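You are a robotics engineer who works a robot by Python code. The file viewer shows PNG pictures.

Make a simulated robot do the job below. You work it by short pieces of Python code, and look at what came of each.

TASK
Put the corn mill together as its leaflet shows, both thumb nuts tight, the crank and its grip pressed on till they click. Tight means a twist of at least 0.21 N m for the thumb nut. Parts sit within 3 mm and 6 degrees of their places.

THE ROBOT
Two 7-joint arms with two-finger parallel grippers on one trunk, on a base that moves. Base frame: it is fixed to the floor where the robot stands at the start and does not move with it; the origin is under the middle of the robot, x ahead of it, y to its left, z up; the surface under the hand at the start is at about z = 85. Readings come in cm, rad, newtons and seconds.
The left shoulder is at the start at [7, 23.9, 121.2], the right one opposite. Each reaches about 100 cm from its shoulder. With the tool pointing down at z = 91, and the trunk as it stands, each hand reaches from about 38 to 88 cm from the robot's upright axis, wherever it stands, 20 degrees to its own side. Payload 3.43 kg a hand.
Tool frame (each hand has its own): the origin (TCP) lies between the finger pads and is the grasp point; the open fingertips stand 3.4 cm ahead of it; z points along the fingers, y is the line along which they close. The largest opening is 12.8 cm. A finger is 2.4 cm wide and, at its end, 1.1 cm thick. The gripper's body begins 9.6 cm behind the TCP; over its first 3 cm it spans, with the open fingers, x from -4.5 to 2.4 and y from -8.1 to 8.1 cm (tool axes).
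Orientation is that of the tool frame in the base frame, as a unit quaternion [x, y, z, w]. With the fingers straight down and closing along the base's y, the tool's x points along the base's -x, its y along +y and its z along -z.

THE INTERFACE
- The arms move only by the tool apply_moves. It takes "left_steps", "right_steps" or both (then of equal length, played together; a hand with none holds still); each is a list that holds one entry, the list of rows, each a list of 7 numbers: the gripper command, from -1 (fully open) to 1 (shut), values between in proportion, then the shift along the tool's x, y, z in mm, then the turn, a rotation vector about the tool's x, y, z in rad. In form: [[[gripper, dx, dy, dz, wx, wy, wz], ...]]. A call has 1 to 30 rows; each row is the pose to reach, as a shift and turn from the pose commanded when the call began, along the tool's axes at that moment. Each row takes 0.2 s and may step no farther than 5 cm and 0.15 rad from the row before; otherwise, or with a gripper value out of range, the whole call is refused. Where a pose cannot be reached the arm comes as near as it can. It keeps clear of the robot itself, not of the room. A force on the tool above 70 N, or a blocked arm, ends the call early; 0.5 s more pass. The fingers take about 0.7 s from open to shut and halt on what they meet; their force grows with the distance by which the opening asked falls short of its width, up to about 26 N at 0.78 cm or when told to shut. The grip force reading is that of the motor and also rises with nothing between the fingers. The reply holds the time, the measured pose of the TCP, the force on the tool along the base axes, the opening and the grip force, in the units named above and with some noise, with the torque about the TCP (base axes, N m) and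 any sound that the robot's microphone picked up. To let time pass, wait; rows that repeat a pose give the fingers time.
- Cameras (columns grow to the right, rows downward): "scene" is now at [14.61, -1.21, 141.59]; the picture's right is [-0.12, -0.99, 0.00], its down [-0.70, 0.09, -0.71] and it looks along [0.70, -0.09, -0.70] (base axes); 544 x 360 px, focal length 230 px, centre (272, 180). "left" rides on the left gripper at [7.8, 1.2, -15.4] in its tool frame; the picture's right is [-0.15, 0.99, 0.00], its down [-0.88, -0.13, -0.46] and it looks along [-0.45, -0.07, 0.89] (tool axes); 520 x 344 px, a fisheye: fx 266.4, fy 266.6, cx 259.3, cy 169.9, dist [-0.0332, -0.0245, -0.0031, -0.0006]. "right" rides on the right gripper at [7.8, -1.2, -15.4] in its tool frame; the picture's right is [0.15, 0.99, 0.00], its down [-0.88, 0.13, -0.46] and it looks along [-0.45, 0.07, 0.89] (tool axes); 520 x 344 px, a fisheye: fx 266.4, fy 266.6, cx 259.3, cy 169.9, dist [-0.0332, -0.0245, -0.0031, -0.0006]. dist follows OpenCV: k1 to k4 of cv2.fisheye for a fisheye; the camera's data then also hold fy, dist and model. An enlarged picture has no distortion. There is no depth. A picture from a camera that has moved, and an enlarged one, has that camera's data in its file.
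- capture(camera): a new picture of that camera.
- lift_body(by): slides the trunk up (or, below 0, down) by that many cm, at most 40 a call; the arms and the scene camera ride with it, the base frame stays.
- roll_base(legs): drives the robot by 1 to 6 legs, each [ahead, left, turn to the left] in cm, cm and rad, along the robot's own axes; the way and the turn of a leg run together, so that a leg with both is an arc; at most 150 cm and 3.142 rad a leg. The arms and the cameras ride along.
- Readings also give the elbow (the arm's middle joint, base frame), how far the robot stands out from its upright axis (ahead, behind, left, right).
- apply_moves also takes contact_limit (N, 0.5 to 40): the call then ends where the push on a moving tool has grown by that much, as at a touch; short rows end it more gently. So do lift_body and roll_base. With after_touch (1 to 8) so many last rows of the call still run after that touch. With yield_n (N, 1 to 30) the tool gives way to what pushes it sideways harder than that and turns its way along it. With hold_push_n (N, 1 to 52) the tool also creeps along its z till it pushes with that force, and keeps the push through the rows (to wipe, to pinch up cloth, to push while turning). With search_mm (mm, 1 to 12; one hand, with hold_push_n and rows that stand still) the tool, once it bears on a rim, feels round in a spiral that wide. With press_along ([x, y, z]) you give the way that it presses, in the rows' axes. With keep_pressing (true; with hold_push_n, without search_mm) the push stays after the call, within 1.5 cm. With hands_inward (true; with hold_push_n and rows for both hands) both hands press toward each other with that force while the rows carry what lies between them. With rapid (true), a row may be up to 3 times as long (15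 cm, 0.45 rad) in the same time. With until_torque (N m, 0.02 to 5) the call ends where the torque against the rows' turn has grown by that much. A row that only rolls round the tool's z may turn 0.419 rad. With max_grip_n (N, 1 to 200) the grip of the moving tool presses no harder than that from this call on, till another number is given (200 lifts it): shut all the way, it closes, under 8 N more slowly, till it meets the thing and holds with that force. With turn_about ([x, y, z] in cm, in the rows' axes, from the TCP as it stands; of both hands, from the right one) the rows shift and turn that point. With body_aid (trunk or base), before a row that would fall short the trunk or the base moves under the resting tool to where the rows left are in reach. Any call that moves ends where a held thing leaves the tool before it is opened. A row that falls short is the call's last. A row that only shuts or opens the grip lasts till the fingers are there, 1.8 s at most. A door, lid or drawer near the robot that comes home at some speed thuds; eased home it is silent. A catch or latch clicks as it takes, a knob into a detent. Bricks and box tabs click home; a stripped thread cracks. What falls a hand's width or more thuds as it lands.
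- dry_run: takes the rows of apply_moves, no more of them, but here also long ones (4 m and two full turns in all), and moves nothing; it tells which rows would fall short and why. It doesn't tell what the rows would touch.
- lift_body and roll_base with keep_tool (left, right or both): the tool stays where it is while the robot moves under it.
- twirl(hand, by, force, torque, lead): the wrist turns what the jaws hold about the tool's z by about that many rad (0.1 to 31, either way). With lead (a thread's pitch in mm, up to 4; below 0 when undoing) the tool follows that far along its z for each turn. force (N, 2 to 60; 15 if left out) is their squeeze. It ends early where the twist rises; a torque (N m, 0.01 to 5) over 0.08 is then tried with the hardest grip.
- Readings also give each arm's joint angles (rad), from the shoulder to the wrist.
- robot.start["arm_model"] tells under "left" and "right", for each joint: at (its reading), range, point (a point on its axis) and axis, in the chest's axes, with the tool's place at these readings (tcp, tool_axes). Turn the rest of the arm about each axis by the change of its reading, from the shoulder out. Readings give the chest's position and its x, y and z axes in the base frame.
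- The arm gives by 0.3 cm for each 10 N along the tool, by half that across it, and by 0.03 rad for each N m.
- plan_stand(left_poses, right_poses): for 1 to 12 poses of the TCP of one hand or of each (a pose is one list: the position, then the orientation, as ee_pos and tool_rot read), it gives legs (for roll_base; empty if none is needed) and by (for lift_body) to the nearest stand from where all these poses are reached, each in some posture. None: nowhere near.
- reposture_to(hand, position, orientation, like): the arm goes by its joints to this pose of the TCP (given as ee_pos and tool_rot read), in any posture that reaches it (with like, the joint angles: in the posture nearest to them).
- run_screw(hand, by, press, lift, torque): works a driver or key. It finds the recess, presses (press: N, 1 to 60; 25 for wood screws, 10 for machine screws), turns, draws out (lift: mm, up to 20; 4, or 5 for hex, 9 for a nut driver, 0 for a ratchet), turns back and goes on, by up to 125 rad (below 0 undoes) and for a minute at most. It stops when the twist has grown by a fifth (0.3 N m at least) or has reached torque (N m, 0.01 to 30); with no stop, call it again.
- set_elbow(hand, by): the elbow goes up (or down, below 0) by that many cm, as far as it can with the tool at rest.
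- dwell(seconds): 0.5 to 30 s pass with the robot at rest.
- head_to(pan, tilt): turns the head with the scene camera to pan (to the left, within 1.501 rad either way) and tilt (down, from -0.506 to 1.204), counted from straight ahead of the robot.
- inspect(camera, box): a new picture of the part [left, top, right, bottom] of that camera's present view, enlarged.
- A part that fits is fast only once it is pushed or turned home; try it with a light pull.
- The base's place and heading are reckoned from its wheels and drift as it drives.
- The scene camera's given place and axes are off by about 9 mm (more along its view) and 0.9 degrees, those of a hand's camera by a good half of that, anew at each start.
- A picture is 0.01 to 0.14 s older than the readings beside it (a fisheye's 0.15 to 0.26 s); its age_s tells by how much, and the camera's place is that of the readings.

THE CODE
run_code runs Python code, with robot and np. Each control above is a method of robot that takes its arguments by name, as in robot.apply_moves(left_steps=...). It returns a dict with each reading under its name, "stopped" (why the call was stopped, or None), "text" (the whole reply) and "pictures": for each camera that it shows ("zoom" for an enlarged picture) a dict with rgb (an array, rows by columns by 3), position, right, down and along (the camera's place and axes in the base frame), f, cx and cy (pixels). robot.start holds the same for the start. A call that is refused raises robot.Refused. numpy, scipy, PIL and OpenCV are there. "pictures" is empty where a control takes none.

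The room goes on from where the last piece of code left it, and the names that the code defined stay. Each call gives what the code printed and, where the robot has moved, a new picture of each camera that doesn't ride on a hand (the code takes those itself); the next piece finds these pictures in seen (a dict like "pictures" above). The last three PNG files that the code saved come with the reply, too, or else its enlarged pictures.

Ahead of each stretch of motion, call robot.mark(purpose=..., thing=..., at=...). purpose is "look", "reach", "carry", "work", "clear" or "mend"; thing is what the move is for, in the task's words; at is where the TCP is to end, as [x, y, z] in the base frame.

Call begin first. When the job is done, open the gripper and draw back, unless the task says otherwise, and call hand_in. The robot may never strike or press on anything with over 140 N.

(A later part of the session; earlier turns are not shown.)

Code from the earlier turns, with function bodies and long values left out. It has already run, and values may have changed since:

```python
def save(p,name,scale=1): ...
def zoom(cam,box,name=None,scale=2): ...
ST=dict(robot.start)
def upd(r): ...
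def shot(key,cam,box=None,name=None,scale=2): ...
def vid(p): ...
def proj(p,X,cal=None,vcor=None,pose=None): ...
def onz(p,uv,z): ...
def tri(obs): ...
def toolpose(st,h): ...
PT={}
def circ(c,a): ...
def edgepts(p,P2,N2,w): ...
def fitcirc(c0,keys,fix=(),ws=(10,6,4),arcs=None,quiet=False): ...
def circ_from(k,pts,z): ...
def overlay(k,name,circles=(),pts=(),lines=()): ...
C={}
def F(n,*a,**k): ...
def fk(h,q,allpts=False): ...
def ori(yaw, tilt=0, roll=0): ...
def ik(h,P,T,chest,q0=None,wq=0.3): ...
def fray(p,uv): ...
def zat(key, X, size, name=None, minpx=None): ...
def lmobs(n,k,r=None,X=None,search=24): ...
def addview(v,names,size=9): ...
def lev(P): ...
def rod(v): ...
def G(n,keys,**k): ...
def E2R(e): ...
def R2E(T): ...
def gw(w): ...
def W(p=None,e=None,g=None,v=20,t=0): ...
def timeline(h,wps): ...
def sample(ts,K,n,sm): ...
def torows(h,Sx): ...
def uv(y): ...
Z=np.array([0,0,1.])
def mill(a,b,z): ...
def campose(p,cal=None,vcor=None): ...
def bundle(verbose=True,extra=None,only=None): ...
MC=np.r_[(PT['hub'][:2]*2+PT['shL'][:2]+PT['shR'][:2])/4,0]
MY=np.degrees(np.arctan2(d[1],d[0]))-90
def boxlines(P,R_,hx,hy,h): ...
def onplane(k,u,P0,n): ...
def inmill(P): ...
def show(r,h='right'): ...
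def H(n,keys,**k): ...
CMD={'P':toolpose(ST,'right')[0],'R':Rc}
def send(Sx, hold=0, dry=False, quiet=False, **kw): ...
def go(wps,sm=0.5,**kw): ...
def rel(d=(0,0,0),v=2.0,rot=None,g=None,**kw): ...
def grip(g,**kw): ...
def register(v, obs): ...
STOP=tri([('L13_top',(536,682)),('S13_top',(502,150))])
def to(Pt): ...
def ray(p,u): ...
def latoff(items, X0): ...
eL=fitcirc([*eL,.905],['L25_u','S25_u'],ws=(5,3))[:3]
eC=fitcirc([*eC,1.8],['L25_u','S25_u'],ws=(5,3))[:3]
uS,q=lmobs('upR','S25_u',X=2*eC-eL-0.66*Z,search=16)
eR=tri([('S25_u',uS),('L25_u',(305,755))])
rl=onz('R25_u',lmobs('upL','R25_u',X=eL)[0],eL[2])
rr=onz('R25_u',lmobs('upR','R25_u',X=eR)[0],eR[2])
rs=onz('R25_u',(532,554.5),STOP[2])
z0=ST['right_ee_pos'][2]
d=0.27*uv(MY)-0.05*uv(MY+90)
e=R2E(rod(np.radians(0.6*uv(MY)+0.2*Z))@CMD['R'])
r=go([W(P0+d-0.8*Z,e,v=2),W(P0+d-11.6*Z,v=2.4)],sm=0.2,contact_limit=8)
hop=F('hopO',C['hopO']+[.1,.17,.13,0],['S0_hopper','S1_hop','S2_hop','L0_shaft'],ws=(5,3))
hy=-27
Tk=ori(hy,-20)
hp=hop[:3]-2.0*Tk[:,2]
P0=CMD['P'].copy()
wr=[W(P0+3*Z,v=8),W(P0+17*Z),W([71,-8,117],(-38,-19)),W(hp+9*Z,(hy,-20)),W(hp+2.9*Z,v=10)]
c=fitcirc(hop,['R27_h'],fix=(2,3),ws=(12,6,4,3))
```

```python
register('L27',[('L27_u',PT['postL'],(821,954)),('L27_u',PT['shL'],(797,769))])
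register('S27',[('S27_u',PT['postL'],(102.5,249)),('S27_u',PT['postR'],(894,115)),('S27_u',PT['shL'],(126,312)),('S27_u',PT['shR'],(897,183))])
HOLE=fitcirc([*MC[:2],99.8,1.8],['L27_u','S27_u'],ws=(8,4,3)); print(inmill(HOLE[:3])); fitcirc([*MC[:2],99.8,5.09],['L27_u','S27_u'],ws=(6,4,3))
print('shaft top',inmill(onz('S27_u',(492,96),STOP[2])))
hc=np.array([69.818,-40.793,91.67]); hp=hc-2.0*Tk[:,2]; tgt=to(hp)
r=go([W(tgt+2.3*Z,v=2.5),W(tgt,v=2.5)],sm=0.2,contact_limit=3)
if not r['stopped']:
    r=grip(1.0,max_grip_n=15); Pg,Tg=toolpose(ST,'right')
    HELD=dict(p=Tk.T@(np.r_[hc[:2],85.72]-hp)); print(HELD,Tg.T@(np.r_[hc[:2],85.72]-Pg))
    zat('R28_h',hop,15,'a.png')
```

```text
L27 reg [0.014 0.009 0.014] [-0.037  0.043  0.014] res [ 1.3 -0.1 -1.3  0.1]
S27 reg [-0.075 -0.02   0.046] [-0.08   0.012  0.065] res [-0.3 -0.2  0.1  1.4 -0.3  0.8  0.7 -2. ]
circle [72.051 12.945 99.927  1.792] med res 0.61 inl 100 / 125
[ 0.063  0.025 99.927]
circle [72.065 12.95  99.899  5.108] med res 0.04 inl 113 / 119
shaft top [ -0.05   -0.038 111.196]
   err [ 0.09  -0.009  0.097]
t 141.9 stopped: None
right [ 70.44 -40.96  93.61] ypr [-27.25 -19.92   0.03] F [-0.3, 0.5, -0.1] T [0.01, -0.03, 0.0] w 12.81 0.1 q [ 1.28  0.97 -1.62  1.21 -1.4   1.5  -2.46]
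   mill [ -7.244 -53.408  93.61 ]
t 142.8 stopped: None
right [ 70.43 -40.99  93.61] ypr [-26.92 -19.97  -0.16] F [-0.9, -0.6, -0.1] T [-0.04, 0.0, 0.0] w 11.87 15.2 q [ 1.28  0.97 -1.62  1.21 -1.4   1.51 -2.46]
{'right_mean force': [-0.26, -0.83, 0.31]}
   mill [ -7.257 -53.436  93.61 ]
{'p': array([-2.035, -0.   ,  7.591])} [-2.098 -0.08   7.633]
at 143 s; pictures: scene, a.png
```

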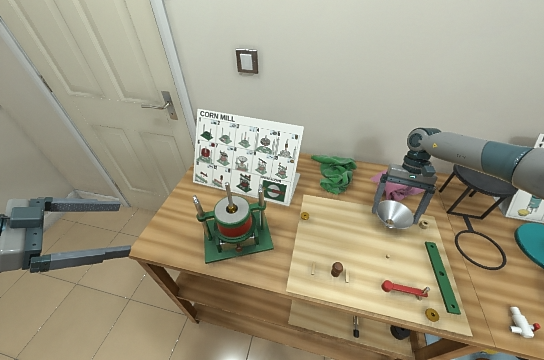

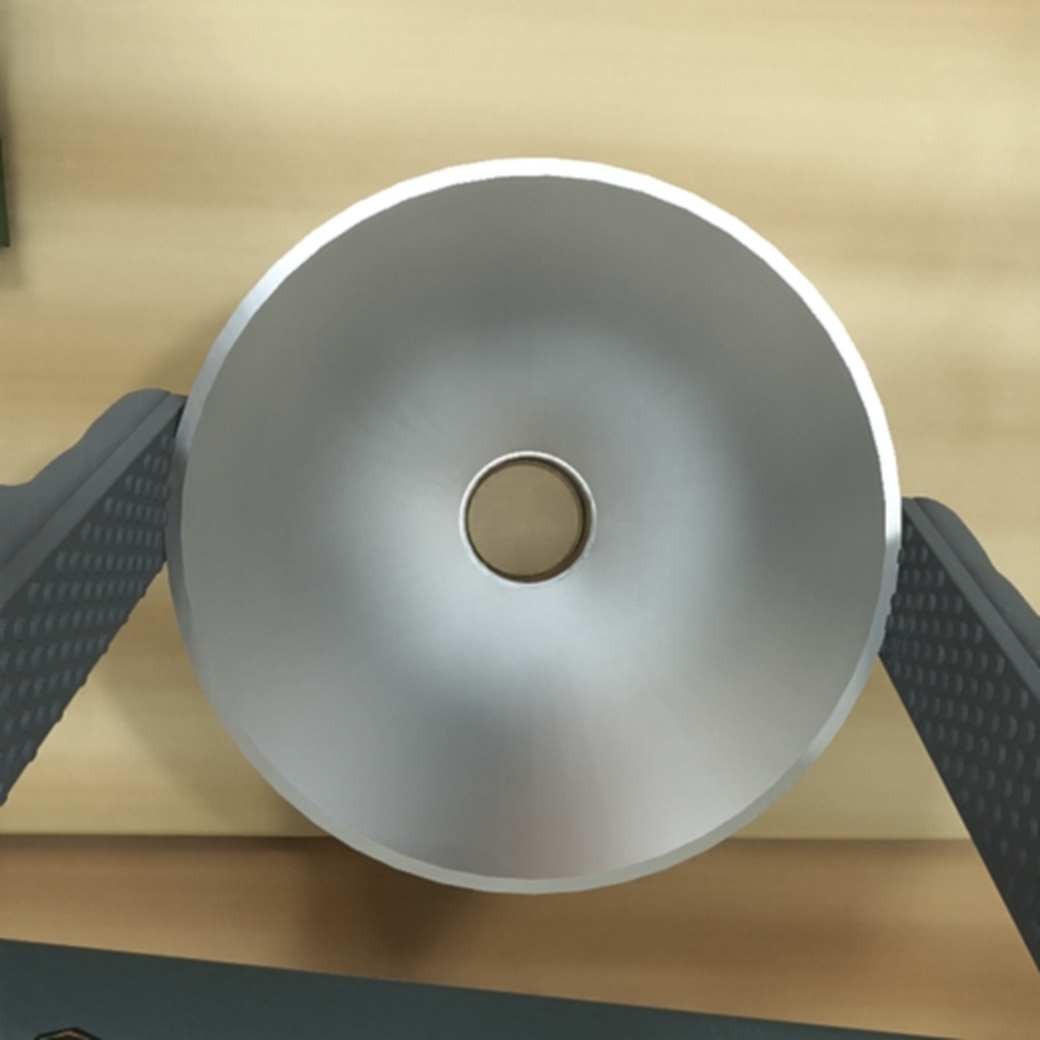

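```python
off=-Tk@HELD['p']
robot.mark(purpose='carry',thing='hopper',at=list(map(float,mill(0,0,99.1)+off)))
go([W(CMD['P']+5*Z,v=8),W(mill(-4,-20,112.6)+off),W(mill(0,-0.6,113.2)+off,v=16),W(mill(0,0,112)+off,v=5)],sm=0.6)
P,T=toolpose(ST,'right'); cb=P+T@HELD['p']
zat('R29_h',cb+5*Z,15,'a.png')
u,q=lmobs(None,'R29_h',r=1.3,X=cb,search=30); th=onz('R29_h',u,cb[2]); print(q,inmill(th),inmill(cb))
if q>0.5 and np.linalg.norm(inmill(th)[:2])<0.4:
    go([W(CMD['P']+np.r_[MC[:2]-th[:2],102.4-cb[2]],v=8)])
    zat('R30_h',mill(0,0,104),8,'a.png'); zat('L30_h',mill(0,0,102),10,'b.png'); zat('S30_h',mill(0,0,102),10,'c.png')
```

```text
err [-0.13   0.026 -0.079]
t 148.7 stopped: None
right [ 72.47  12.63 119.75] ypr [-26.92 -19.97  -0.16] F [-0.1, 0.9, -0.9] T [0.0, -0.04, -0.01] w 11.87 14.9 q [ 1.67  0.18 -1.53  1.32 -1.14  1.63 -1.51]
   mill [  0.446  -0.333 119.75 ]
1.0 [ -0.08   -0.005 111.92 ] [ -0.136   0.019 111.92 ]
   err [-0.067  0.083 -0.037]
t 151.0 stopped: None
right [ 72.56  12.71 110.24] ypr [-26.92 -20.08  -0.19] F [0.4, 0.0, -1.4] T [-0.01, 0.0, 0.02] w 11.87 15.2 q [ 1.54  0.18 -1.58  1.33 -1.24  1.53 -1.54]
   mill [  0.544  -0.263 110.24 ]
at 151 s; pictures: scene, a.png, b.png, c.png
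```

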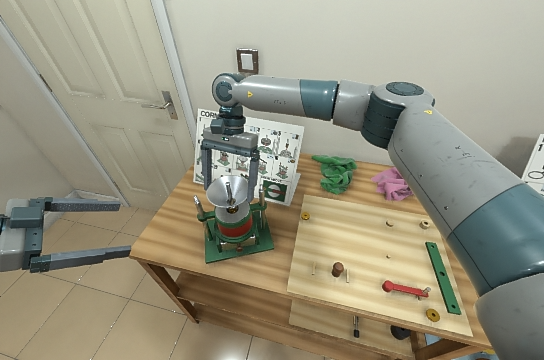

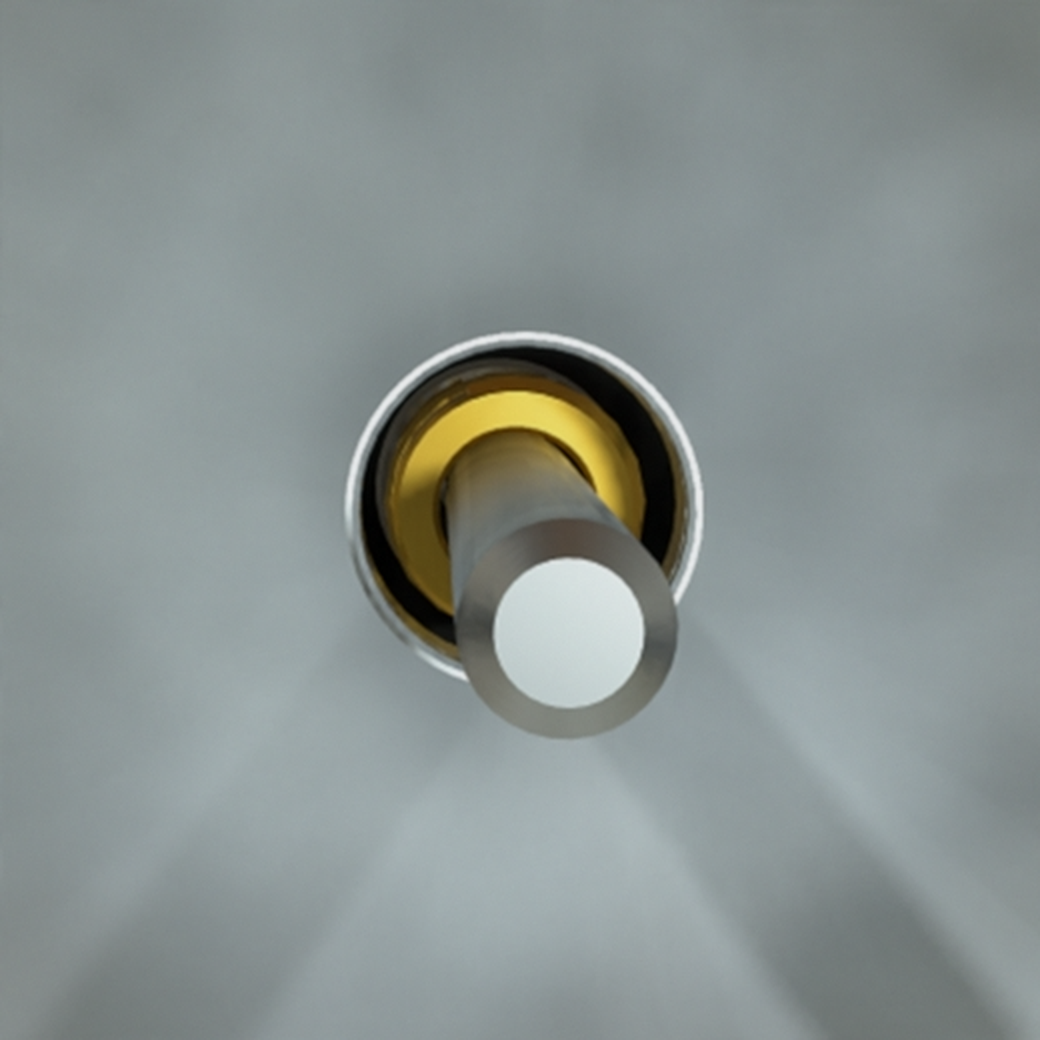

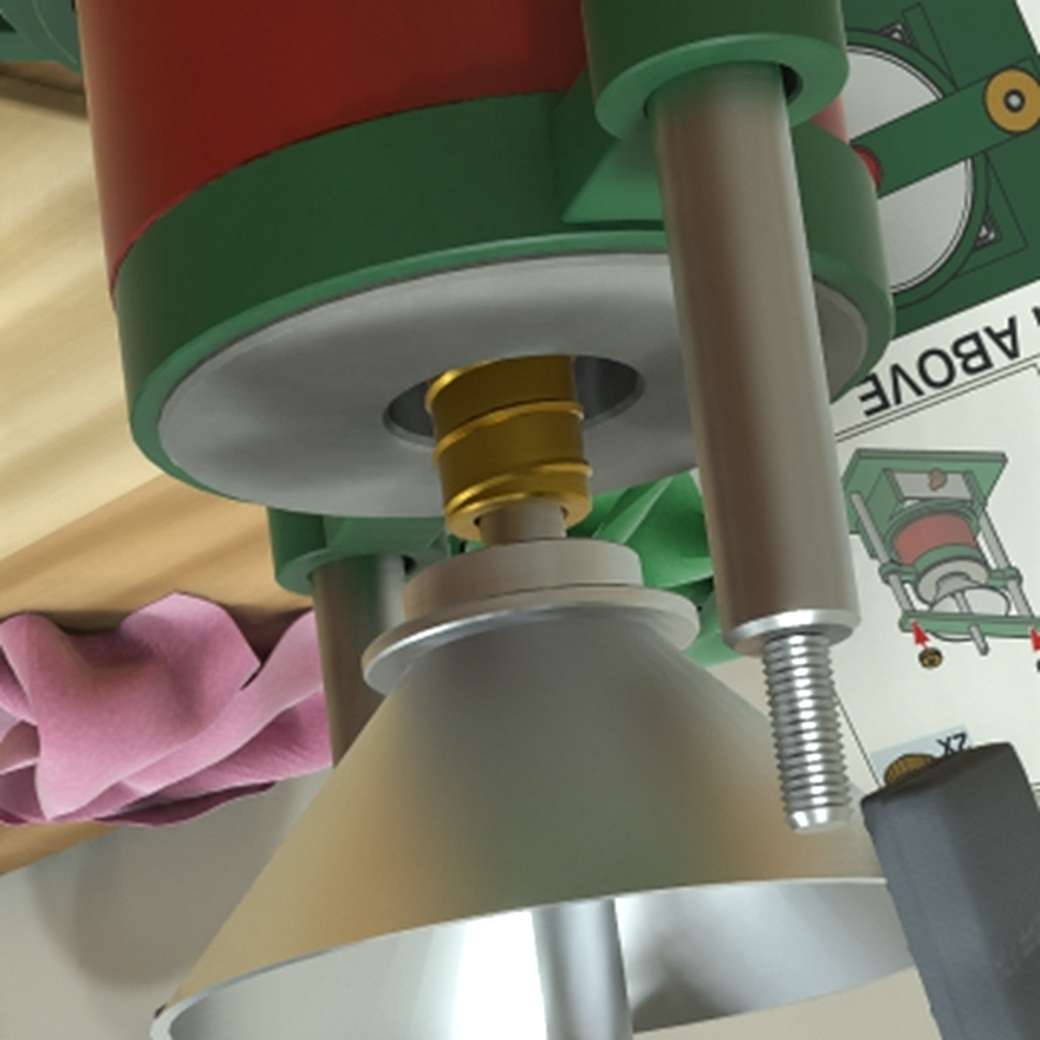

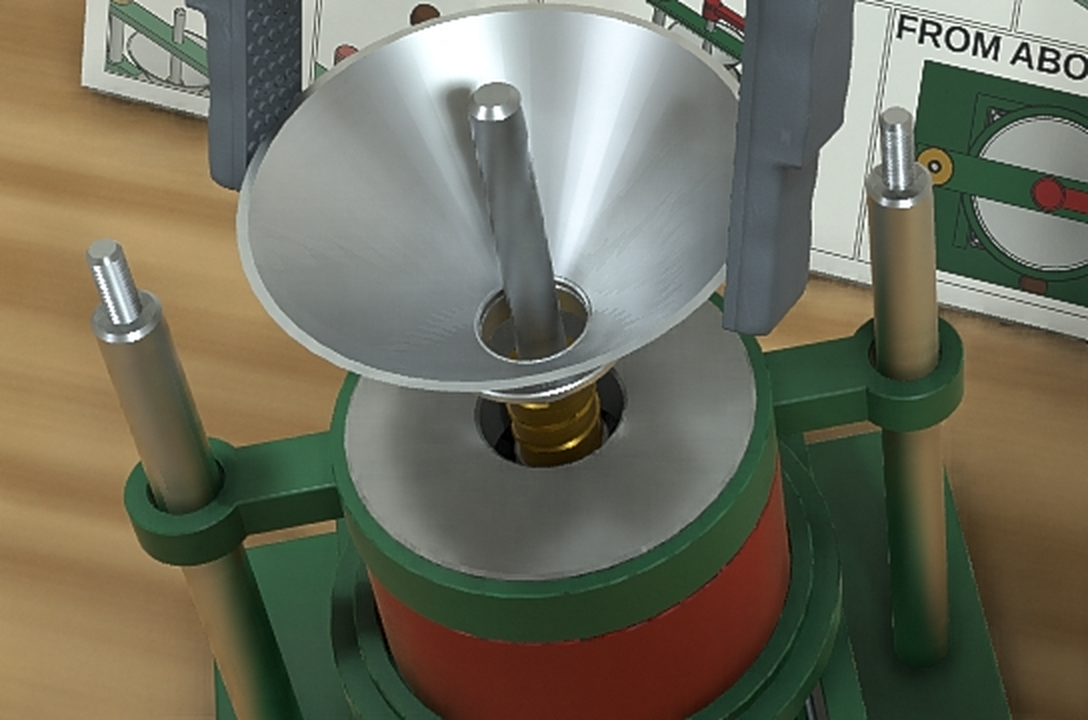

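```python
d=-latoff([('L30_h',(513.5,400),(522,576)),('S30_h',(550,408),(533.5,319))],HOLE[:3]); print(d)
P0=CMD['P'].copy(); z0=ST['right_ee_pos'][2]
r=go([W(P0+d-0.5*Z,v=1.5),W(P0+d-3.8*Z,v=1.8)],sm=0.2,contact_limit=4); print('sank',z0-r['right_ee_pos'][2])
zat('L31_h',mill(0,0,102),10,'a.png'); zat('R31_h',mill(0,0,101),8,'b.png');
```

```text
L30_h lat -0.212 dz 2.59
   S30_h lat -0.025 dz 3.45
[ 0.208  0.056 -0.   ]
t 154.0 stopped: stopped in row 12 (right hand): the force on the tool changed by as much as was asked; the commanded pose now lies on the row's line, as far along as the tool got
right [ 72.63  12.81 106.87] ypr [-26.92 -20.08  -0.19] F [-0.3, -0.8, 0.6] T [-0.01, -0.01, 0.03] w 11.87 14.8 q [ 1.5   0.18 -1.6   1.31 -1.28  1.5  -1.56]
   mill [  0.624  -0.171 106.87 ]
sank 3.3699999999999903
at 154 s; pictures: scene, a.png, b.png
```

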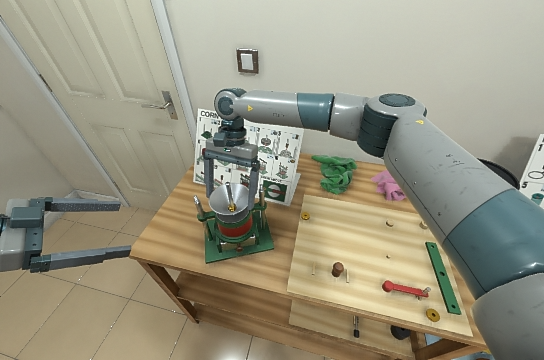

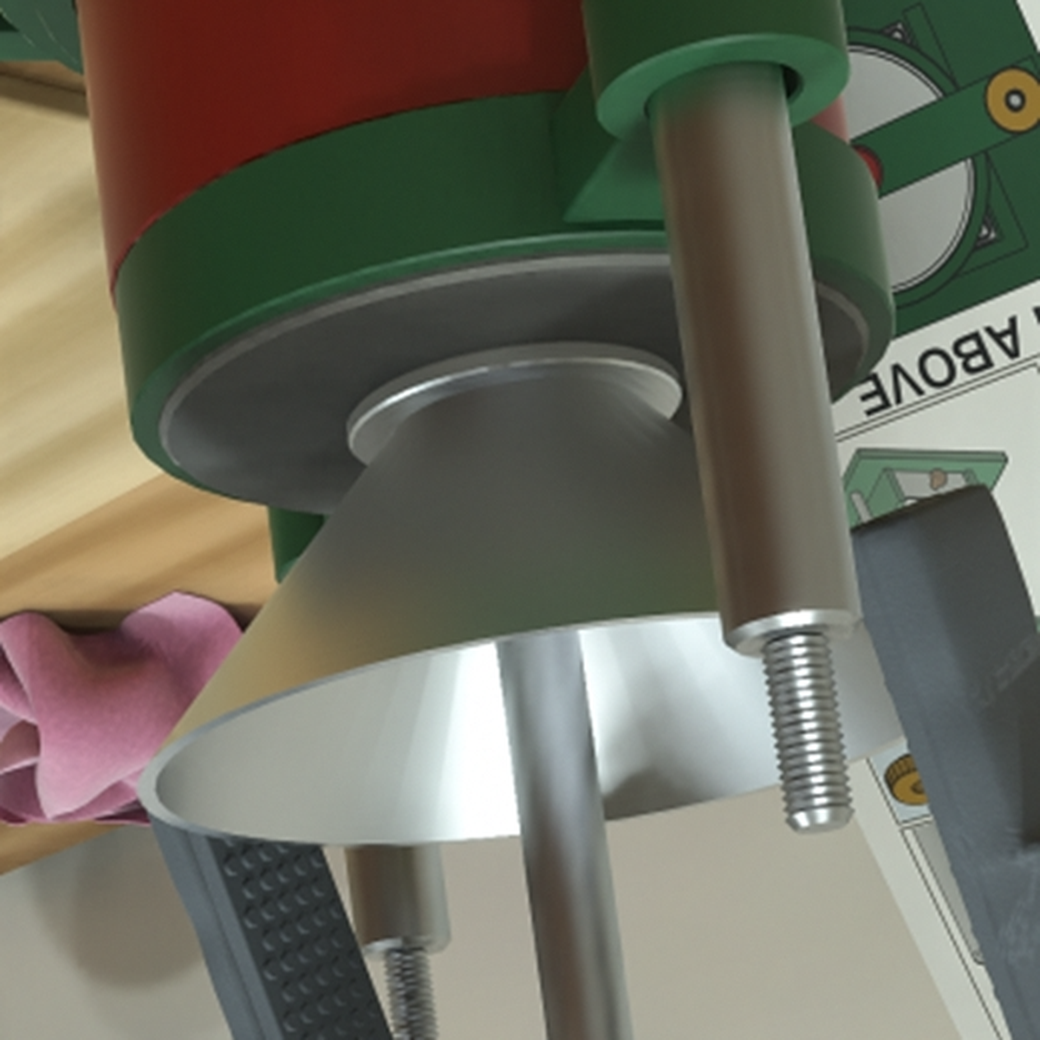

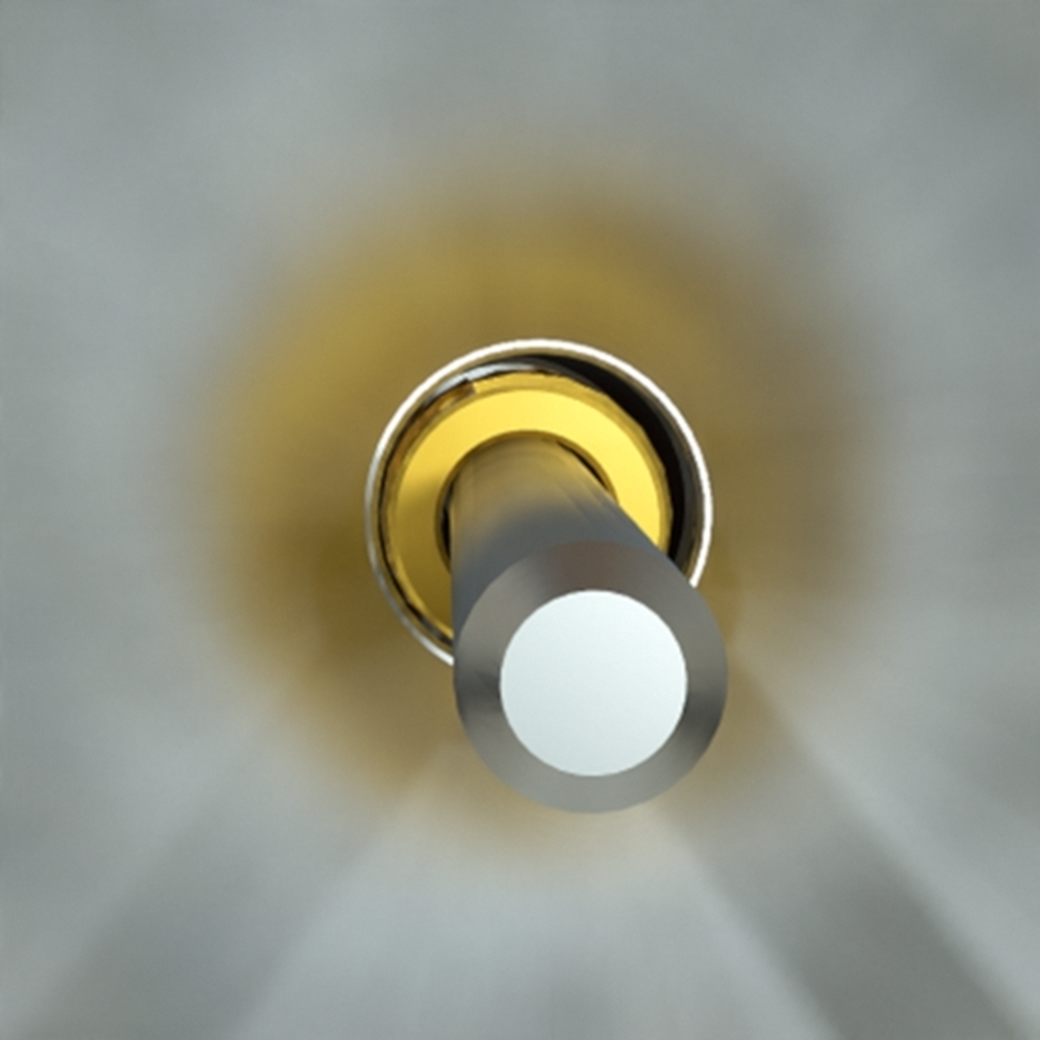

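```python
d=PT['barF']-PT['barN']; by=np.degrees(np.arctan2(d[1],d[0])); bp=np.r_[PT['barC'][:2],89.3]
robot.mark(purpose='clear',thing='hopper',at=list(map(float,CMD['P']+10*Z)))
grip(-1.0,max_grip_n=200)
robot.mark(purpose='reach',thing='bridge bar',at=list(map(float,bp)))
P0=CMD['P'].copy()
wr=[W(P0+2.5*Z,v=6),W(P0+11.5*Z),W([66,-8,116],(-24,-14),gw(8)),W(bp+9*Z,(by,0),gw(4.8)),W(bp+2.5*Z,v=10)]
go(wr,dry=True); go(wr)
zat('R32_b',PT['barC'],22,'a.png'); zat('L32_m',mill(0,0,103),18,'b.png'); zat('S32_m',mill(0,0,104),12,'c.png')
bb={}
for n in ('barC','barF'):
    u,q=lmobs(n,'R32_b',search=20); bb[n]=onz('R32_b',u,PT[n][2]); print(n,q,bb[n],PT[n])
print(by,np.degrees(np.arctan2(*(bb['barF']-bb['barC'])[1::-1])))
```

```text
t 154.6 stopped: None
right [ 72.77  12.64 106.84] ypr [-26.92 -20.08  -0.19] F [0.1, -0.1, -0.1] T [-0.02, 0.01, -0.03] w 12.81 0.0 q [ 1.5   0.18 -1.6   1.31 -1.28  1.5  -1.56]
{'right_mean force': [-0.11, 0.02, 0.33]}
   mill [  0.746  -0.355 106.84 ]
28 rows: every row is in reach
   err [ 0.131 -0.201  0.04 ]
t 161.2 stopped: None
right [ 50.62 -47.43  91.84] ypr [-16.91  -0.26   0.19] F [-0.8, 0.5, 1.1] T [-0.04, 0.01, 0.02] w 4.91 0.1 q [ 1.22  1.55 -1.78  1.98 -1.83  1.06 -2.34]
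   mill [-27.637 -57.744  91.84 ]
barC 1.0 [ 50.593 -47.076  86.75 ] [ 50.489 -47.229  86.75 ]
barF 0.8666666666666667 [ 59.251 -49.749  86.754] [ 59.113 -49.88   86.754]
-17.056994549093083 -17.159012125586383
at 161 s; pictures: scene, a.png, b.png, c.png
```

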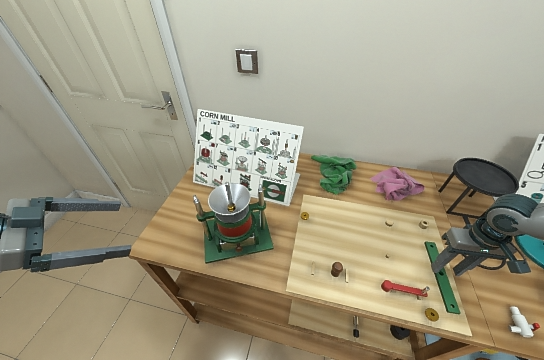

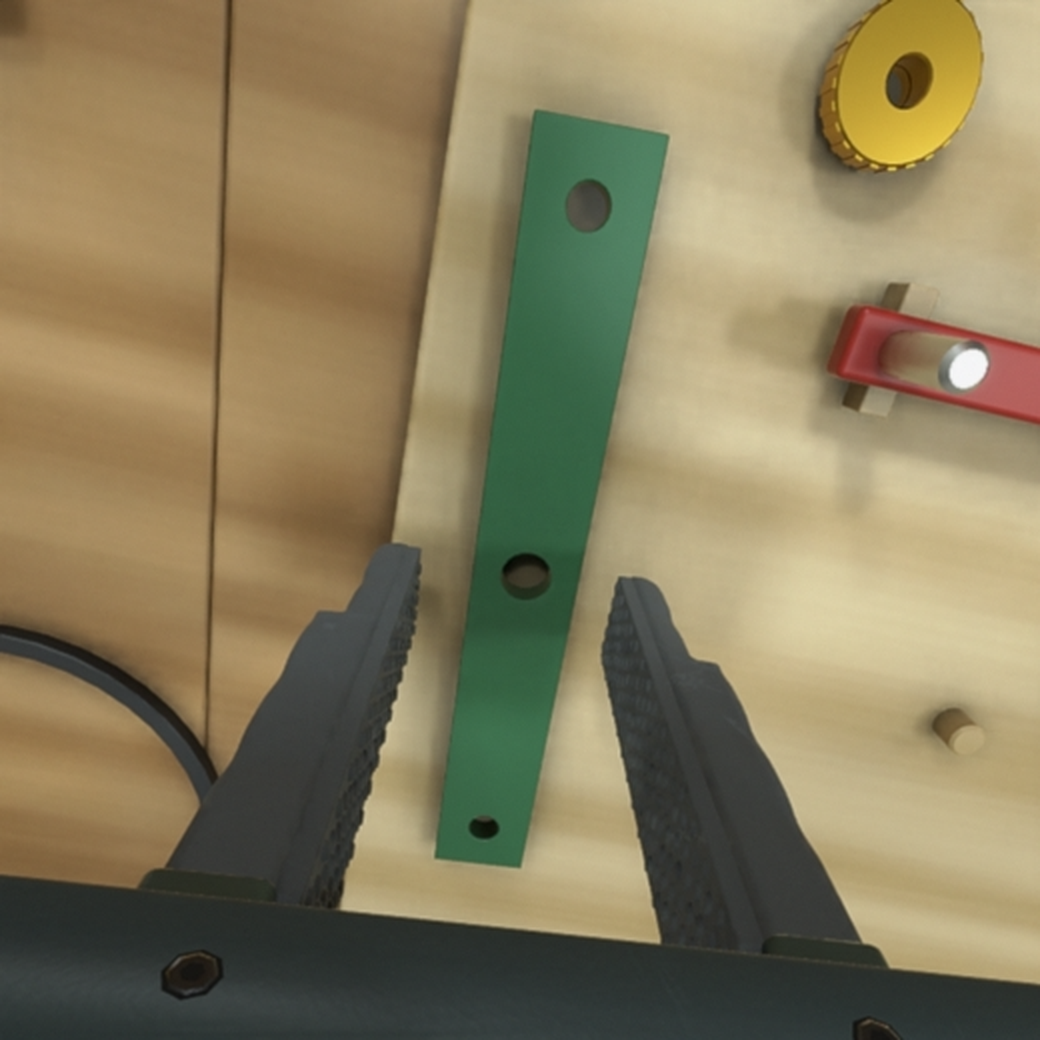

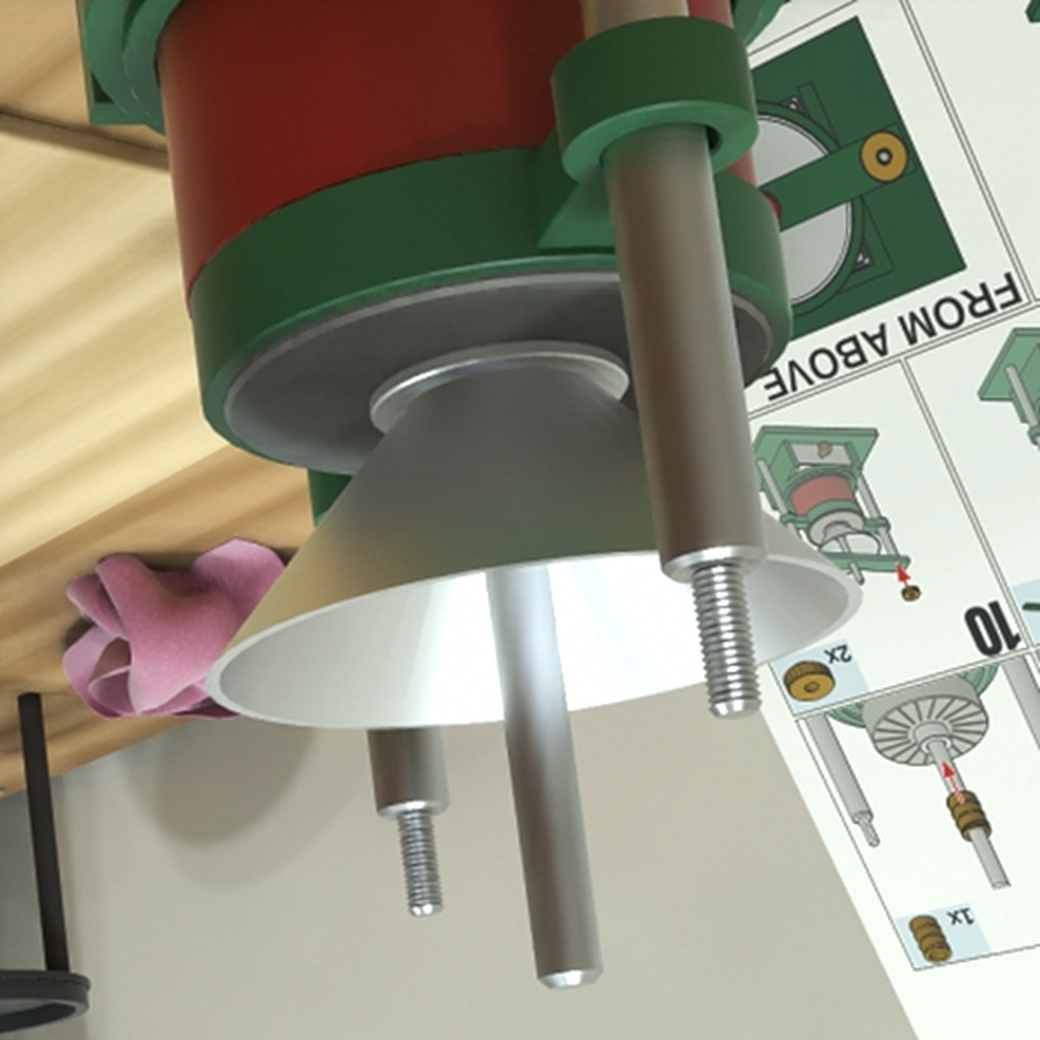

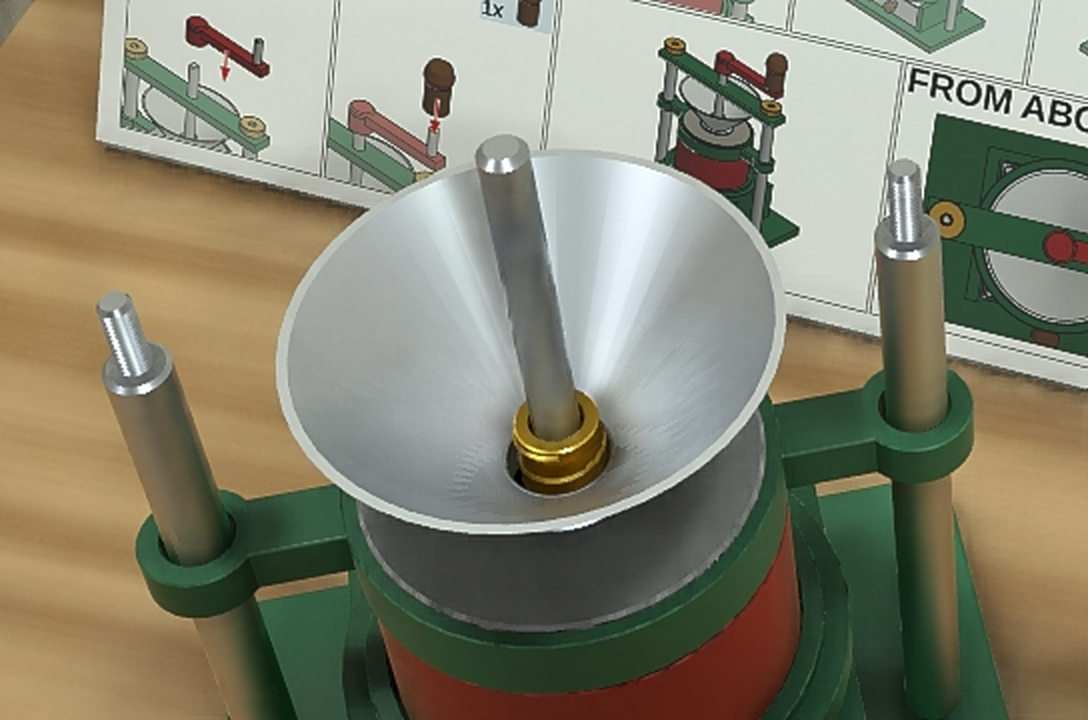

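```python
bn=onz('R32_b',(588.5,205.5),86.75); by2=np.degrees(np.arctan2(*(bb['barF']-bn)[1::-1])); print(by2,np.linalg.norm(bb['barF']-bn))
tgt=to(np.r_[bb['barC'][:2],89.3])
r=go([W(tgt+1.6*Z,v=2.5),W(tgt,v=2.5)],sm=0.2,contact_limit=4)
r=grip(1.0); Pg,Tg=toolpose(ST,'right')
HELD=dict(p=np.array([0,0,Pg[2]-85.72]))
if 2.6<r['right_gripper_width']<3.3:
    y2=MY-90; Pt=STOP+(0.6+HELD['p'][2])*Z
    robot.mark(purpose='carry',thing='bridge bar',at=list(map(float,mill(0,0,106.15+HELD['p'][2]))))
    wr=[W(CMD['P']+7*Z,v=12),W(Pt-7*uv(MY)-22*uv(MY+90)+0.8*Z,(y2+12,0),v=22),W(Pt-0.7*uv(MY+90)+1.4*Z,(y2,0),v=18),W(Pt,v=5)]
    go(wr)
    zat('R33_b',STOP+1*Z,22,'a.png'); zat('L33_b',mill(0,2,110),12,'b.png'); zat('S33_b',mill(0,0,109),12,'c.png')
```

```text
-17.133788935374678 18.148126897200214
   err [ 0.096  0.045 -0.066]
t 163.2 stopped: None
right [ 50.61 -46.91  89.21] ypr [-16.91  -0.26   0.19] F [0.6, -0.5, -0.1] T [-0.01, -0.03, -0.02] w 4.91 0.0 q [ 1.18  1.51 -1.81  1.95 -1.86  1.   -2.32]
   mill [-27.592 -57.226  89.21 ]
t 164.1 stopped: None
right [ 50.57 -46.91  89.2 ] ypr [-16.91  -0.21  -0.15] F [0.0, -0.6, 0.0] T [-0.05, -0.21, -0.12] w 3.0 26.3 q [ 1.18  1.51 -1.81  1.96 -1.86  1.   -2.31]
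{'right_mean force': [-0.3, -0.99, 0.21]}
   mill [-27.632 -57.221  89.2  ]
   err [ 0.049  0.115 -0.086]
t 170.2 stopped: None
right [ 72.    13.   115.19] ypr [-83.68   0.01   0.16] F [0.0, -0.1, -4.9] T [-0.01, -0.02, 0.02] w 3.0 26.1 q [ 1.66  0.17 -1.57  1.57 -1.49  1.58 -0.28]
   mill [  0.018   0.084 115.19 ]
at 170 s; pictures: scene, a.png, b.png, c.png
```

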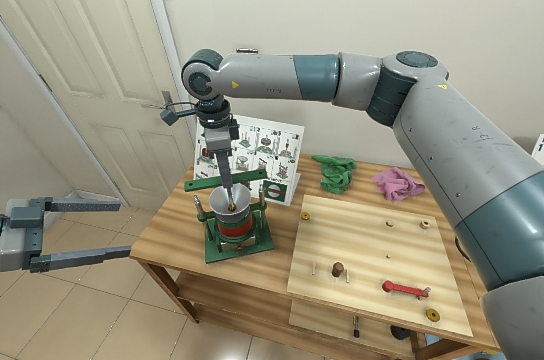

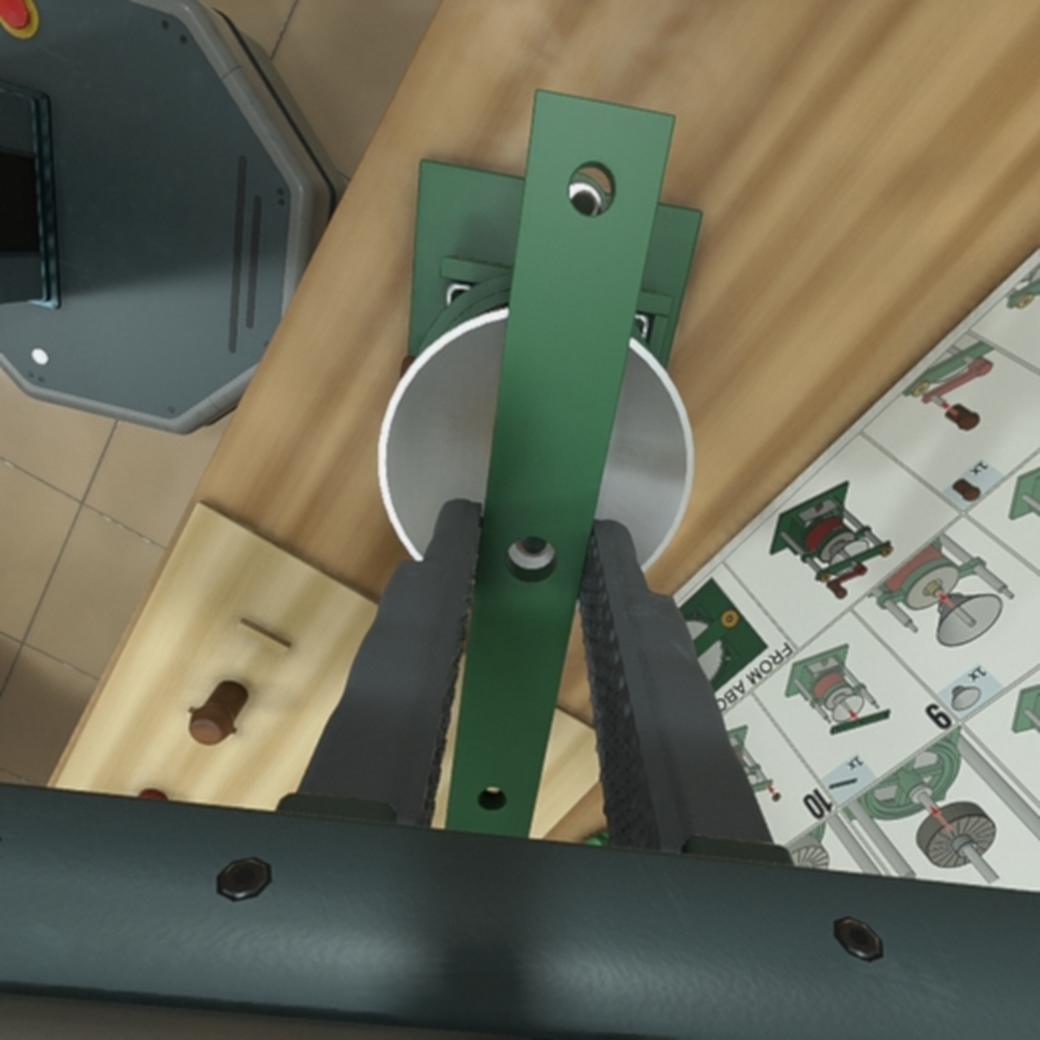

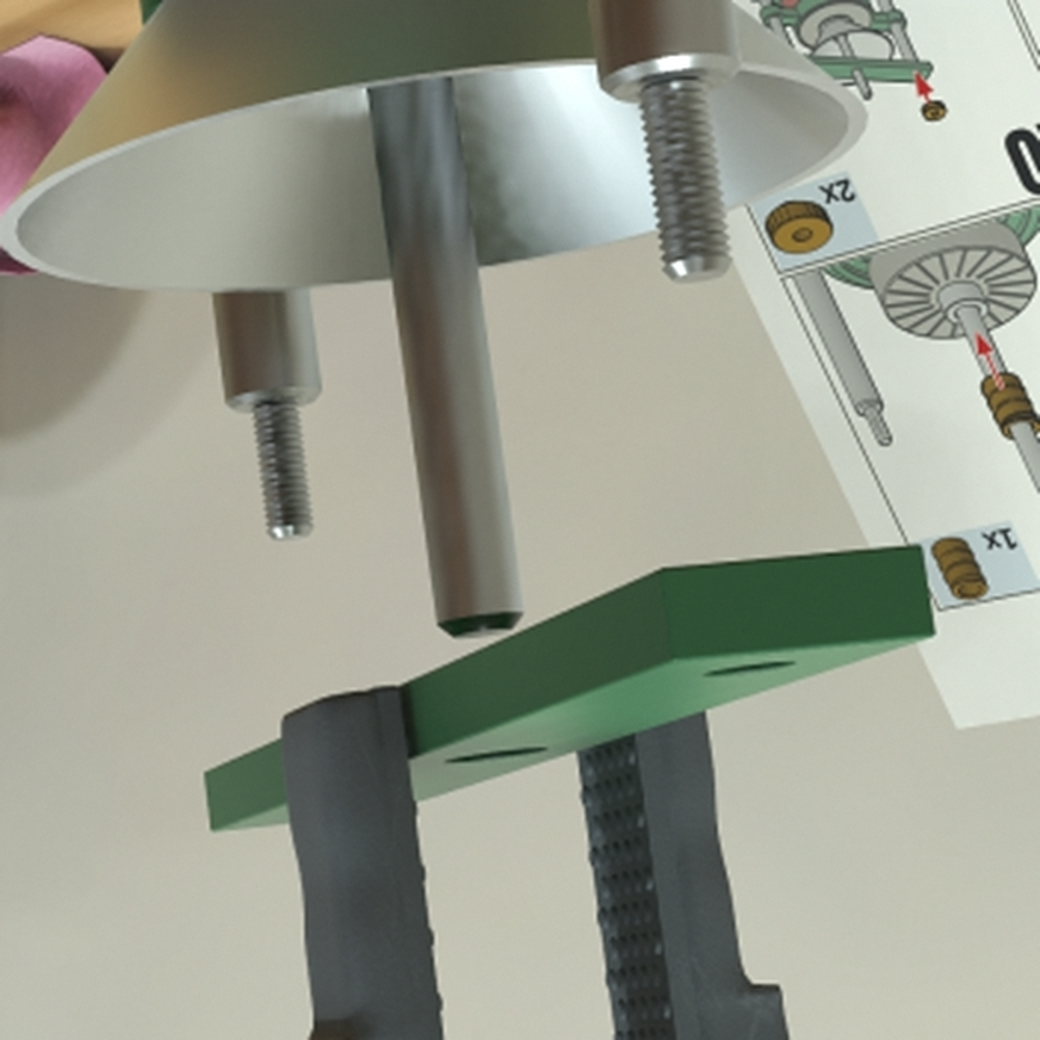

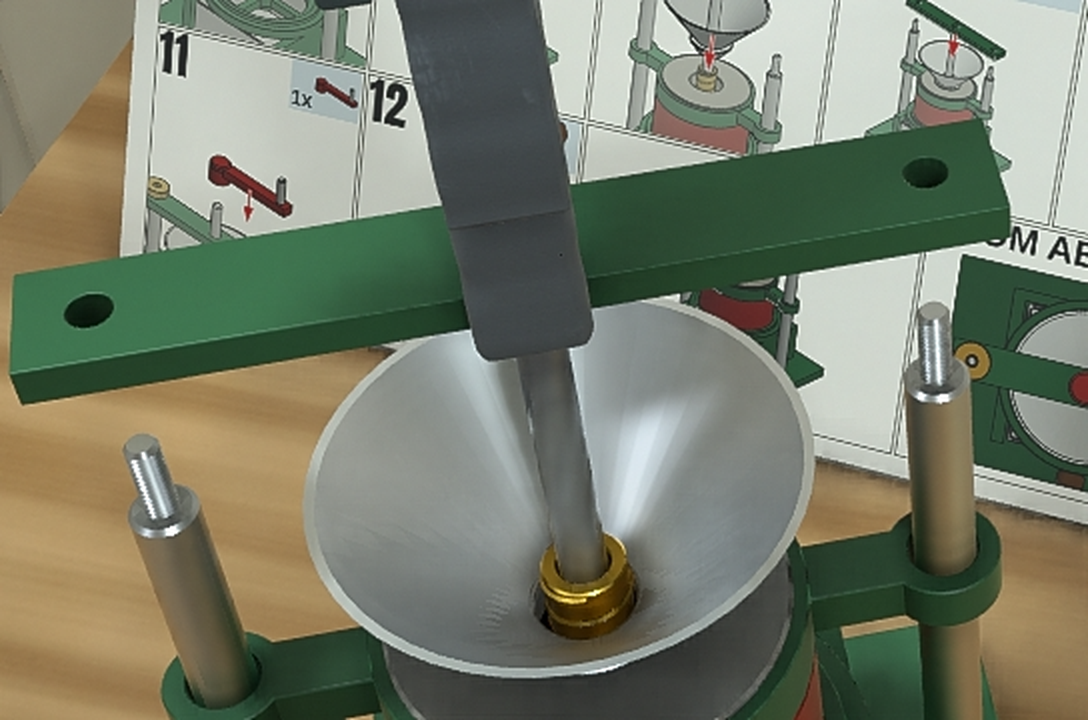

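```python
register('L33',[('L33_b',PT['postL'],(697.5,272)),('L33_b',PT['postR'],(290.5,536))])
register('S33',[('S33_b',PT['postL'],(140.5,445)),('S33_b',PT['postR'],(933,311))])
hL=tri([('L33_b',(751,668)),('S33_b',(88.5,310.5))]); hR=onz('S33_b',(925.5,173),hL[2])
cR=tri([('L33_b',(211,830)),('S33_b',(1010,207))]); cL=tri([('L33_b',(667,659)),('S33_b',(10,375))])
print('L',inmill(hL)-inmill(PT['postL']),'R',inmill(hR)-inmill(PT['postR']),'corners',inmill(cL),inmill(cR))
latoff([('L33_b',(481,633),(496,755))],STOP)
q=[inmill(onz('R33_b',u,z)) for u,z in [((591.5,188.5),hL[2]),((532,558.5),hL[2]),((492,798),hL[2]),((583.5,203),108.38)]]; print(np.array(q))
```

```text
L33 reg [-0.018  0.019 -0.01 ] [ 0.016  0.008 -0.079] res [ 0.2 -0.  -0.3  0. ]
S33 reg [-0.037 -0.012  0.013] [ 0.014  0.03  -0.032] res [-0.3 -0.1  0.3  0.2]
L [-0.082  0.049  4.436] R [0.002 0.023 4.427] corners [ -1.645  10.624 112.786] [ -1.537 -10.577 112.873]
   L33_b lat -0.017 dz 1.66
[[ -0.018   9.139 112.814]
 [  0.019   0.184 112.814]
 [  0.006  -8.825 112.814]
 [  0.115   9.091 108.38 ]]
at 170 s; pictures: none, as the robot has not moved
```

```python
P0=CMD['P'].copy(); z0=ST['right_ee_pos'][2]; d=0.045*uv(MY)-0.04*uv(MY+90)
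e=R2E(rod(np.radians(-0.3*Z))@CMD['R'])
r=go([W(P0+d-0.4*Z,e,v=1.5),W(P0+d-6.1*Z,v=2.0)],sm=0.2,contact_limit=6); print('sank',z0-r['right_ee_pos'][2])
zat('L34_b',mill(0,2,107),12,'a.png'); zat('S34_b',mill(0,0,107),12,'b.png');
```

```text
t 174.4 stopped: stopped in row 17 (right hand): the force on the tool changed by as much as was asked; the commanded pose now lies on the row's line, as far along as the tool got
right [ 72.08  12.96 109.63] ypr [-84.16  -0.09  -0.08] F [0.3, -0.2, -3.0] T [0.12, 0.0, -0.01] w 3.0 26.0 q [ 1.58  0.17 -1.61  1.57 -1.57  1.52 -0.28]
   mill [  0.093   0.036 109.63 ]
sank 5.560000000000002
at 174 s; pictures: scene, a.png, b.png
```

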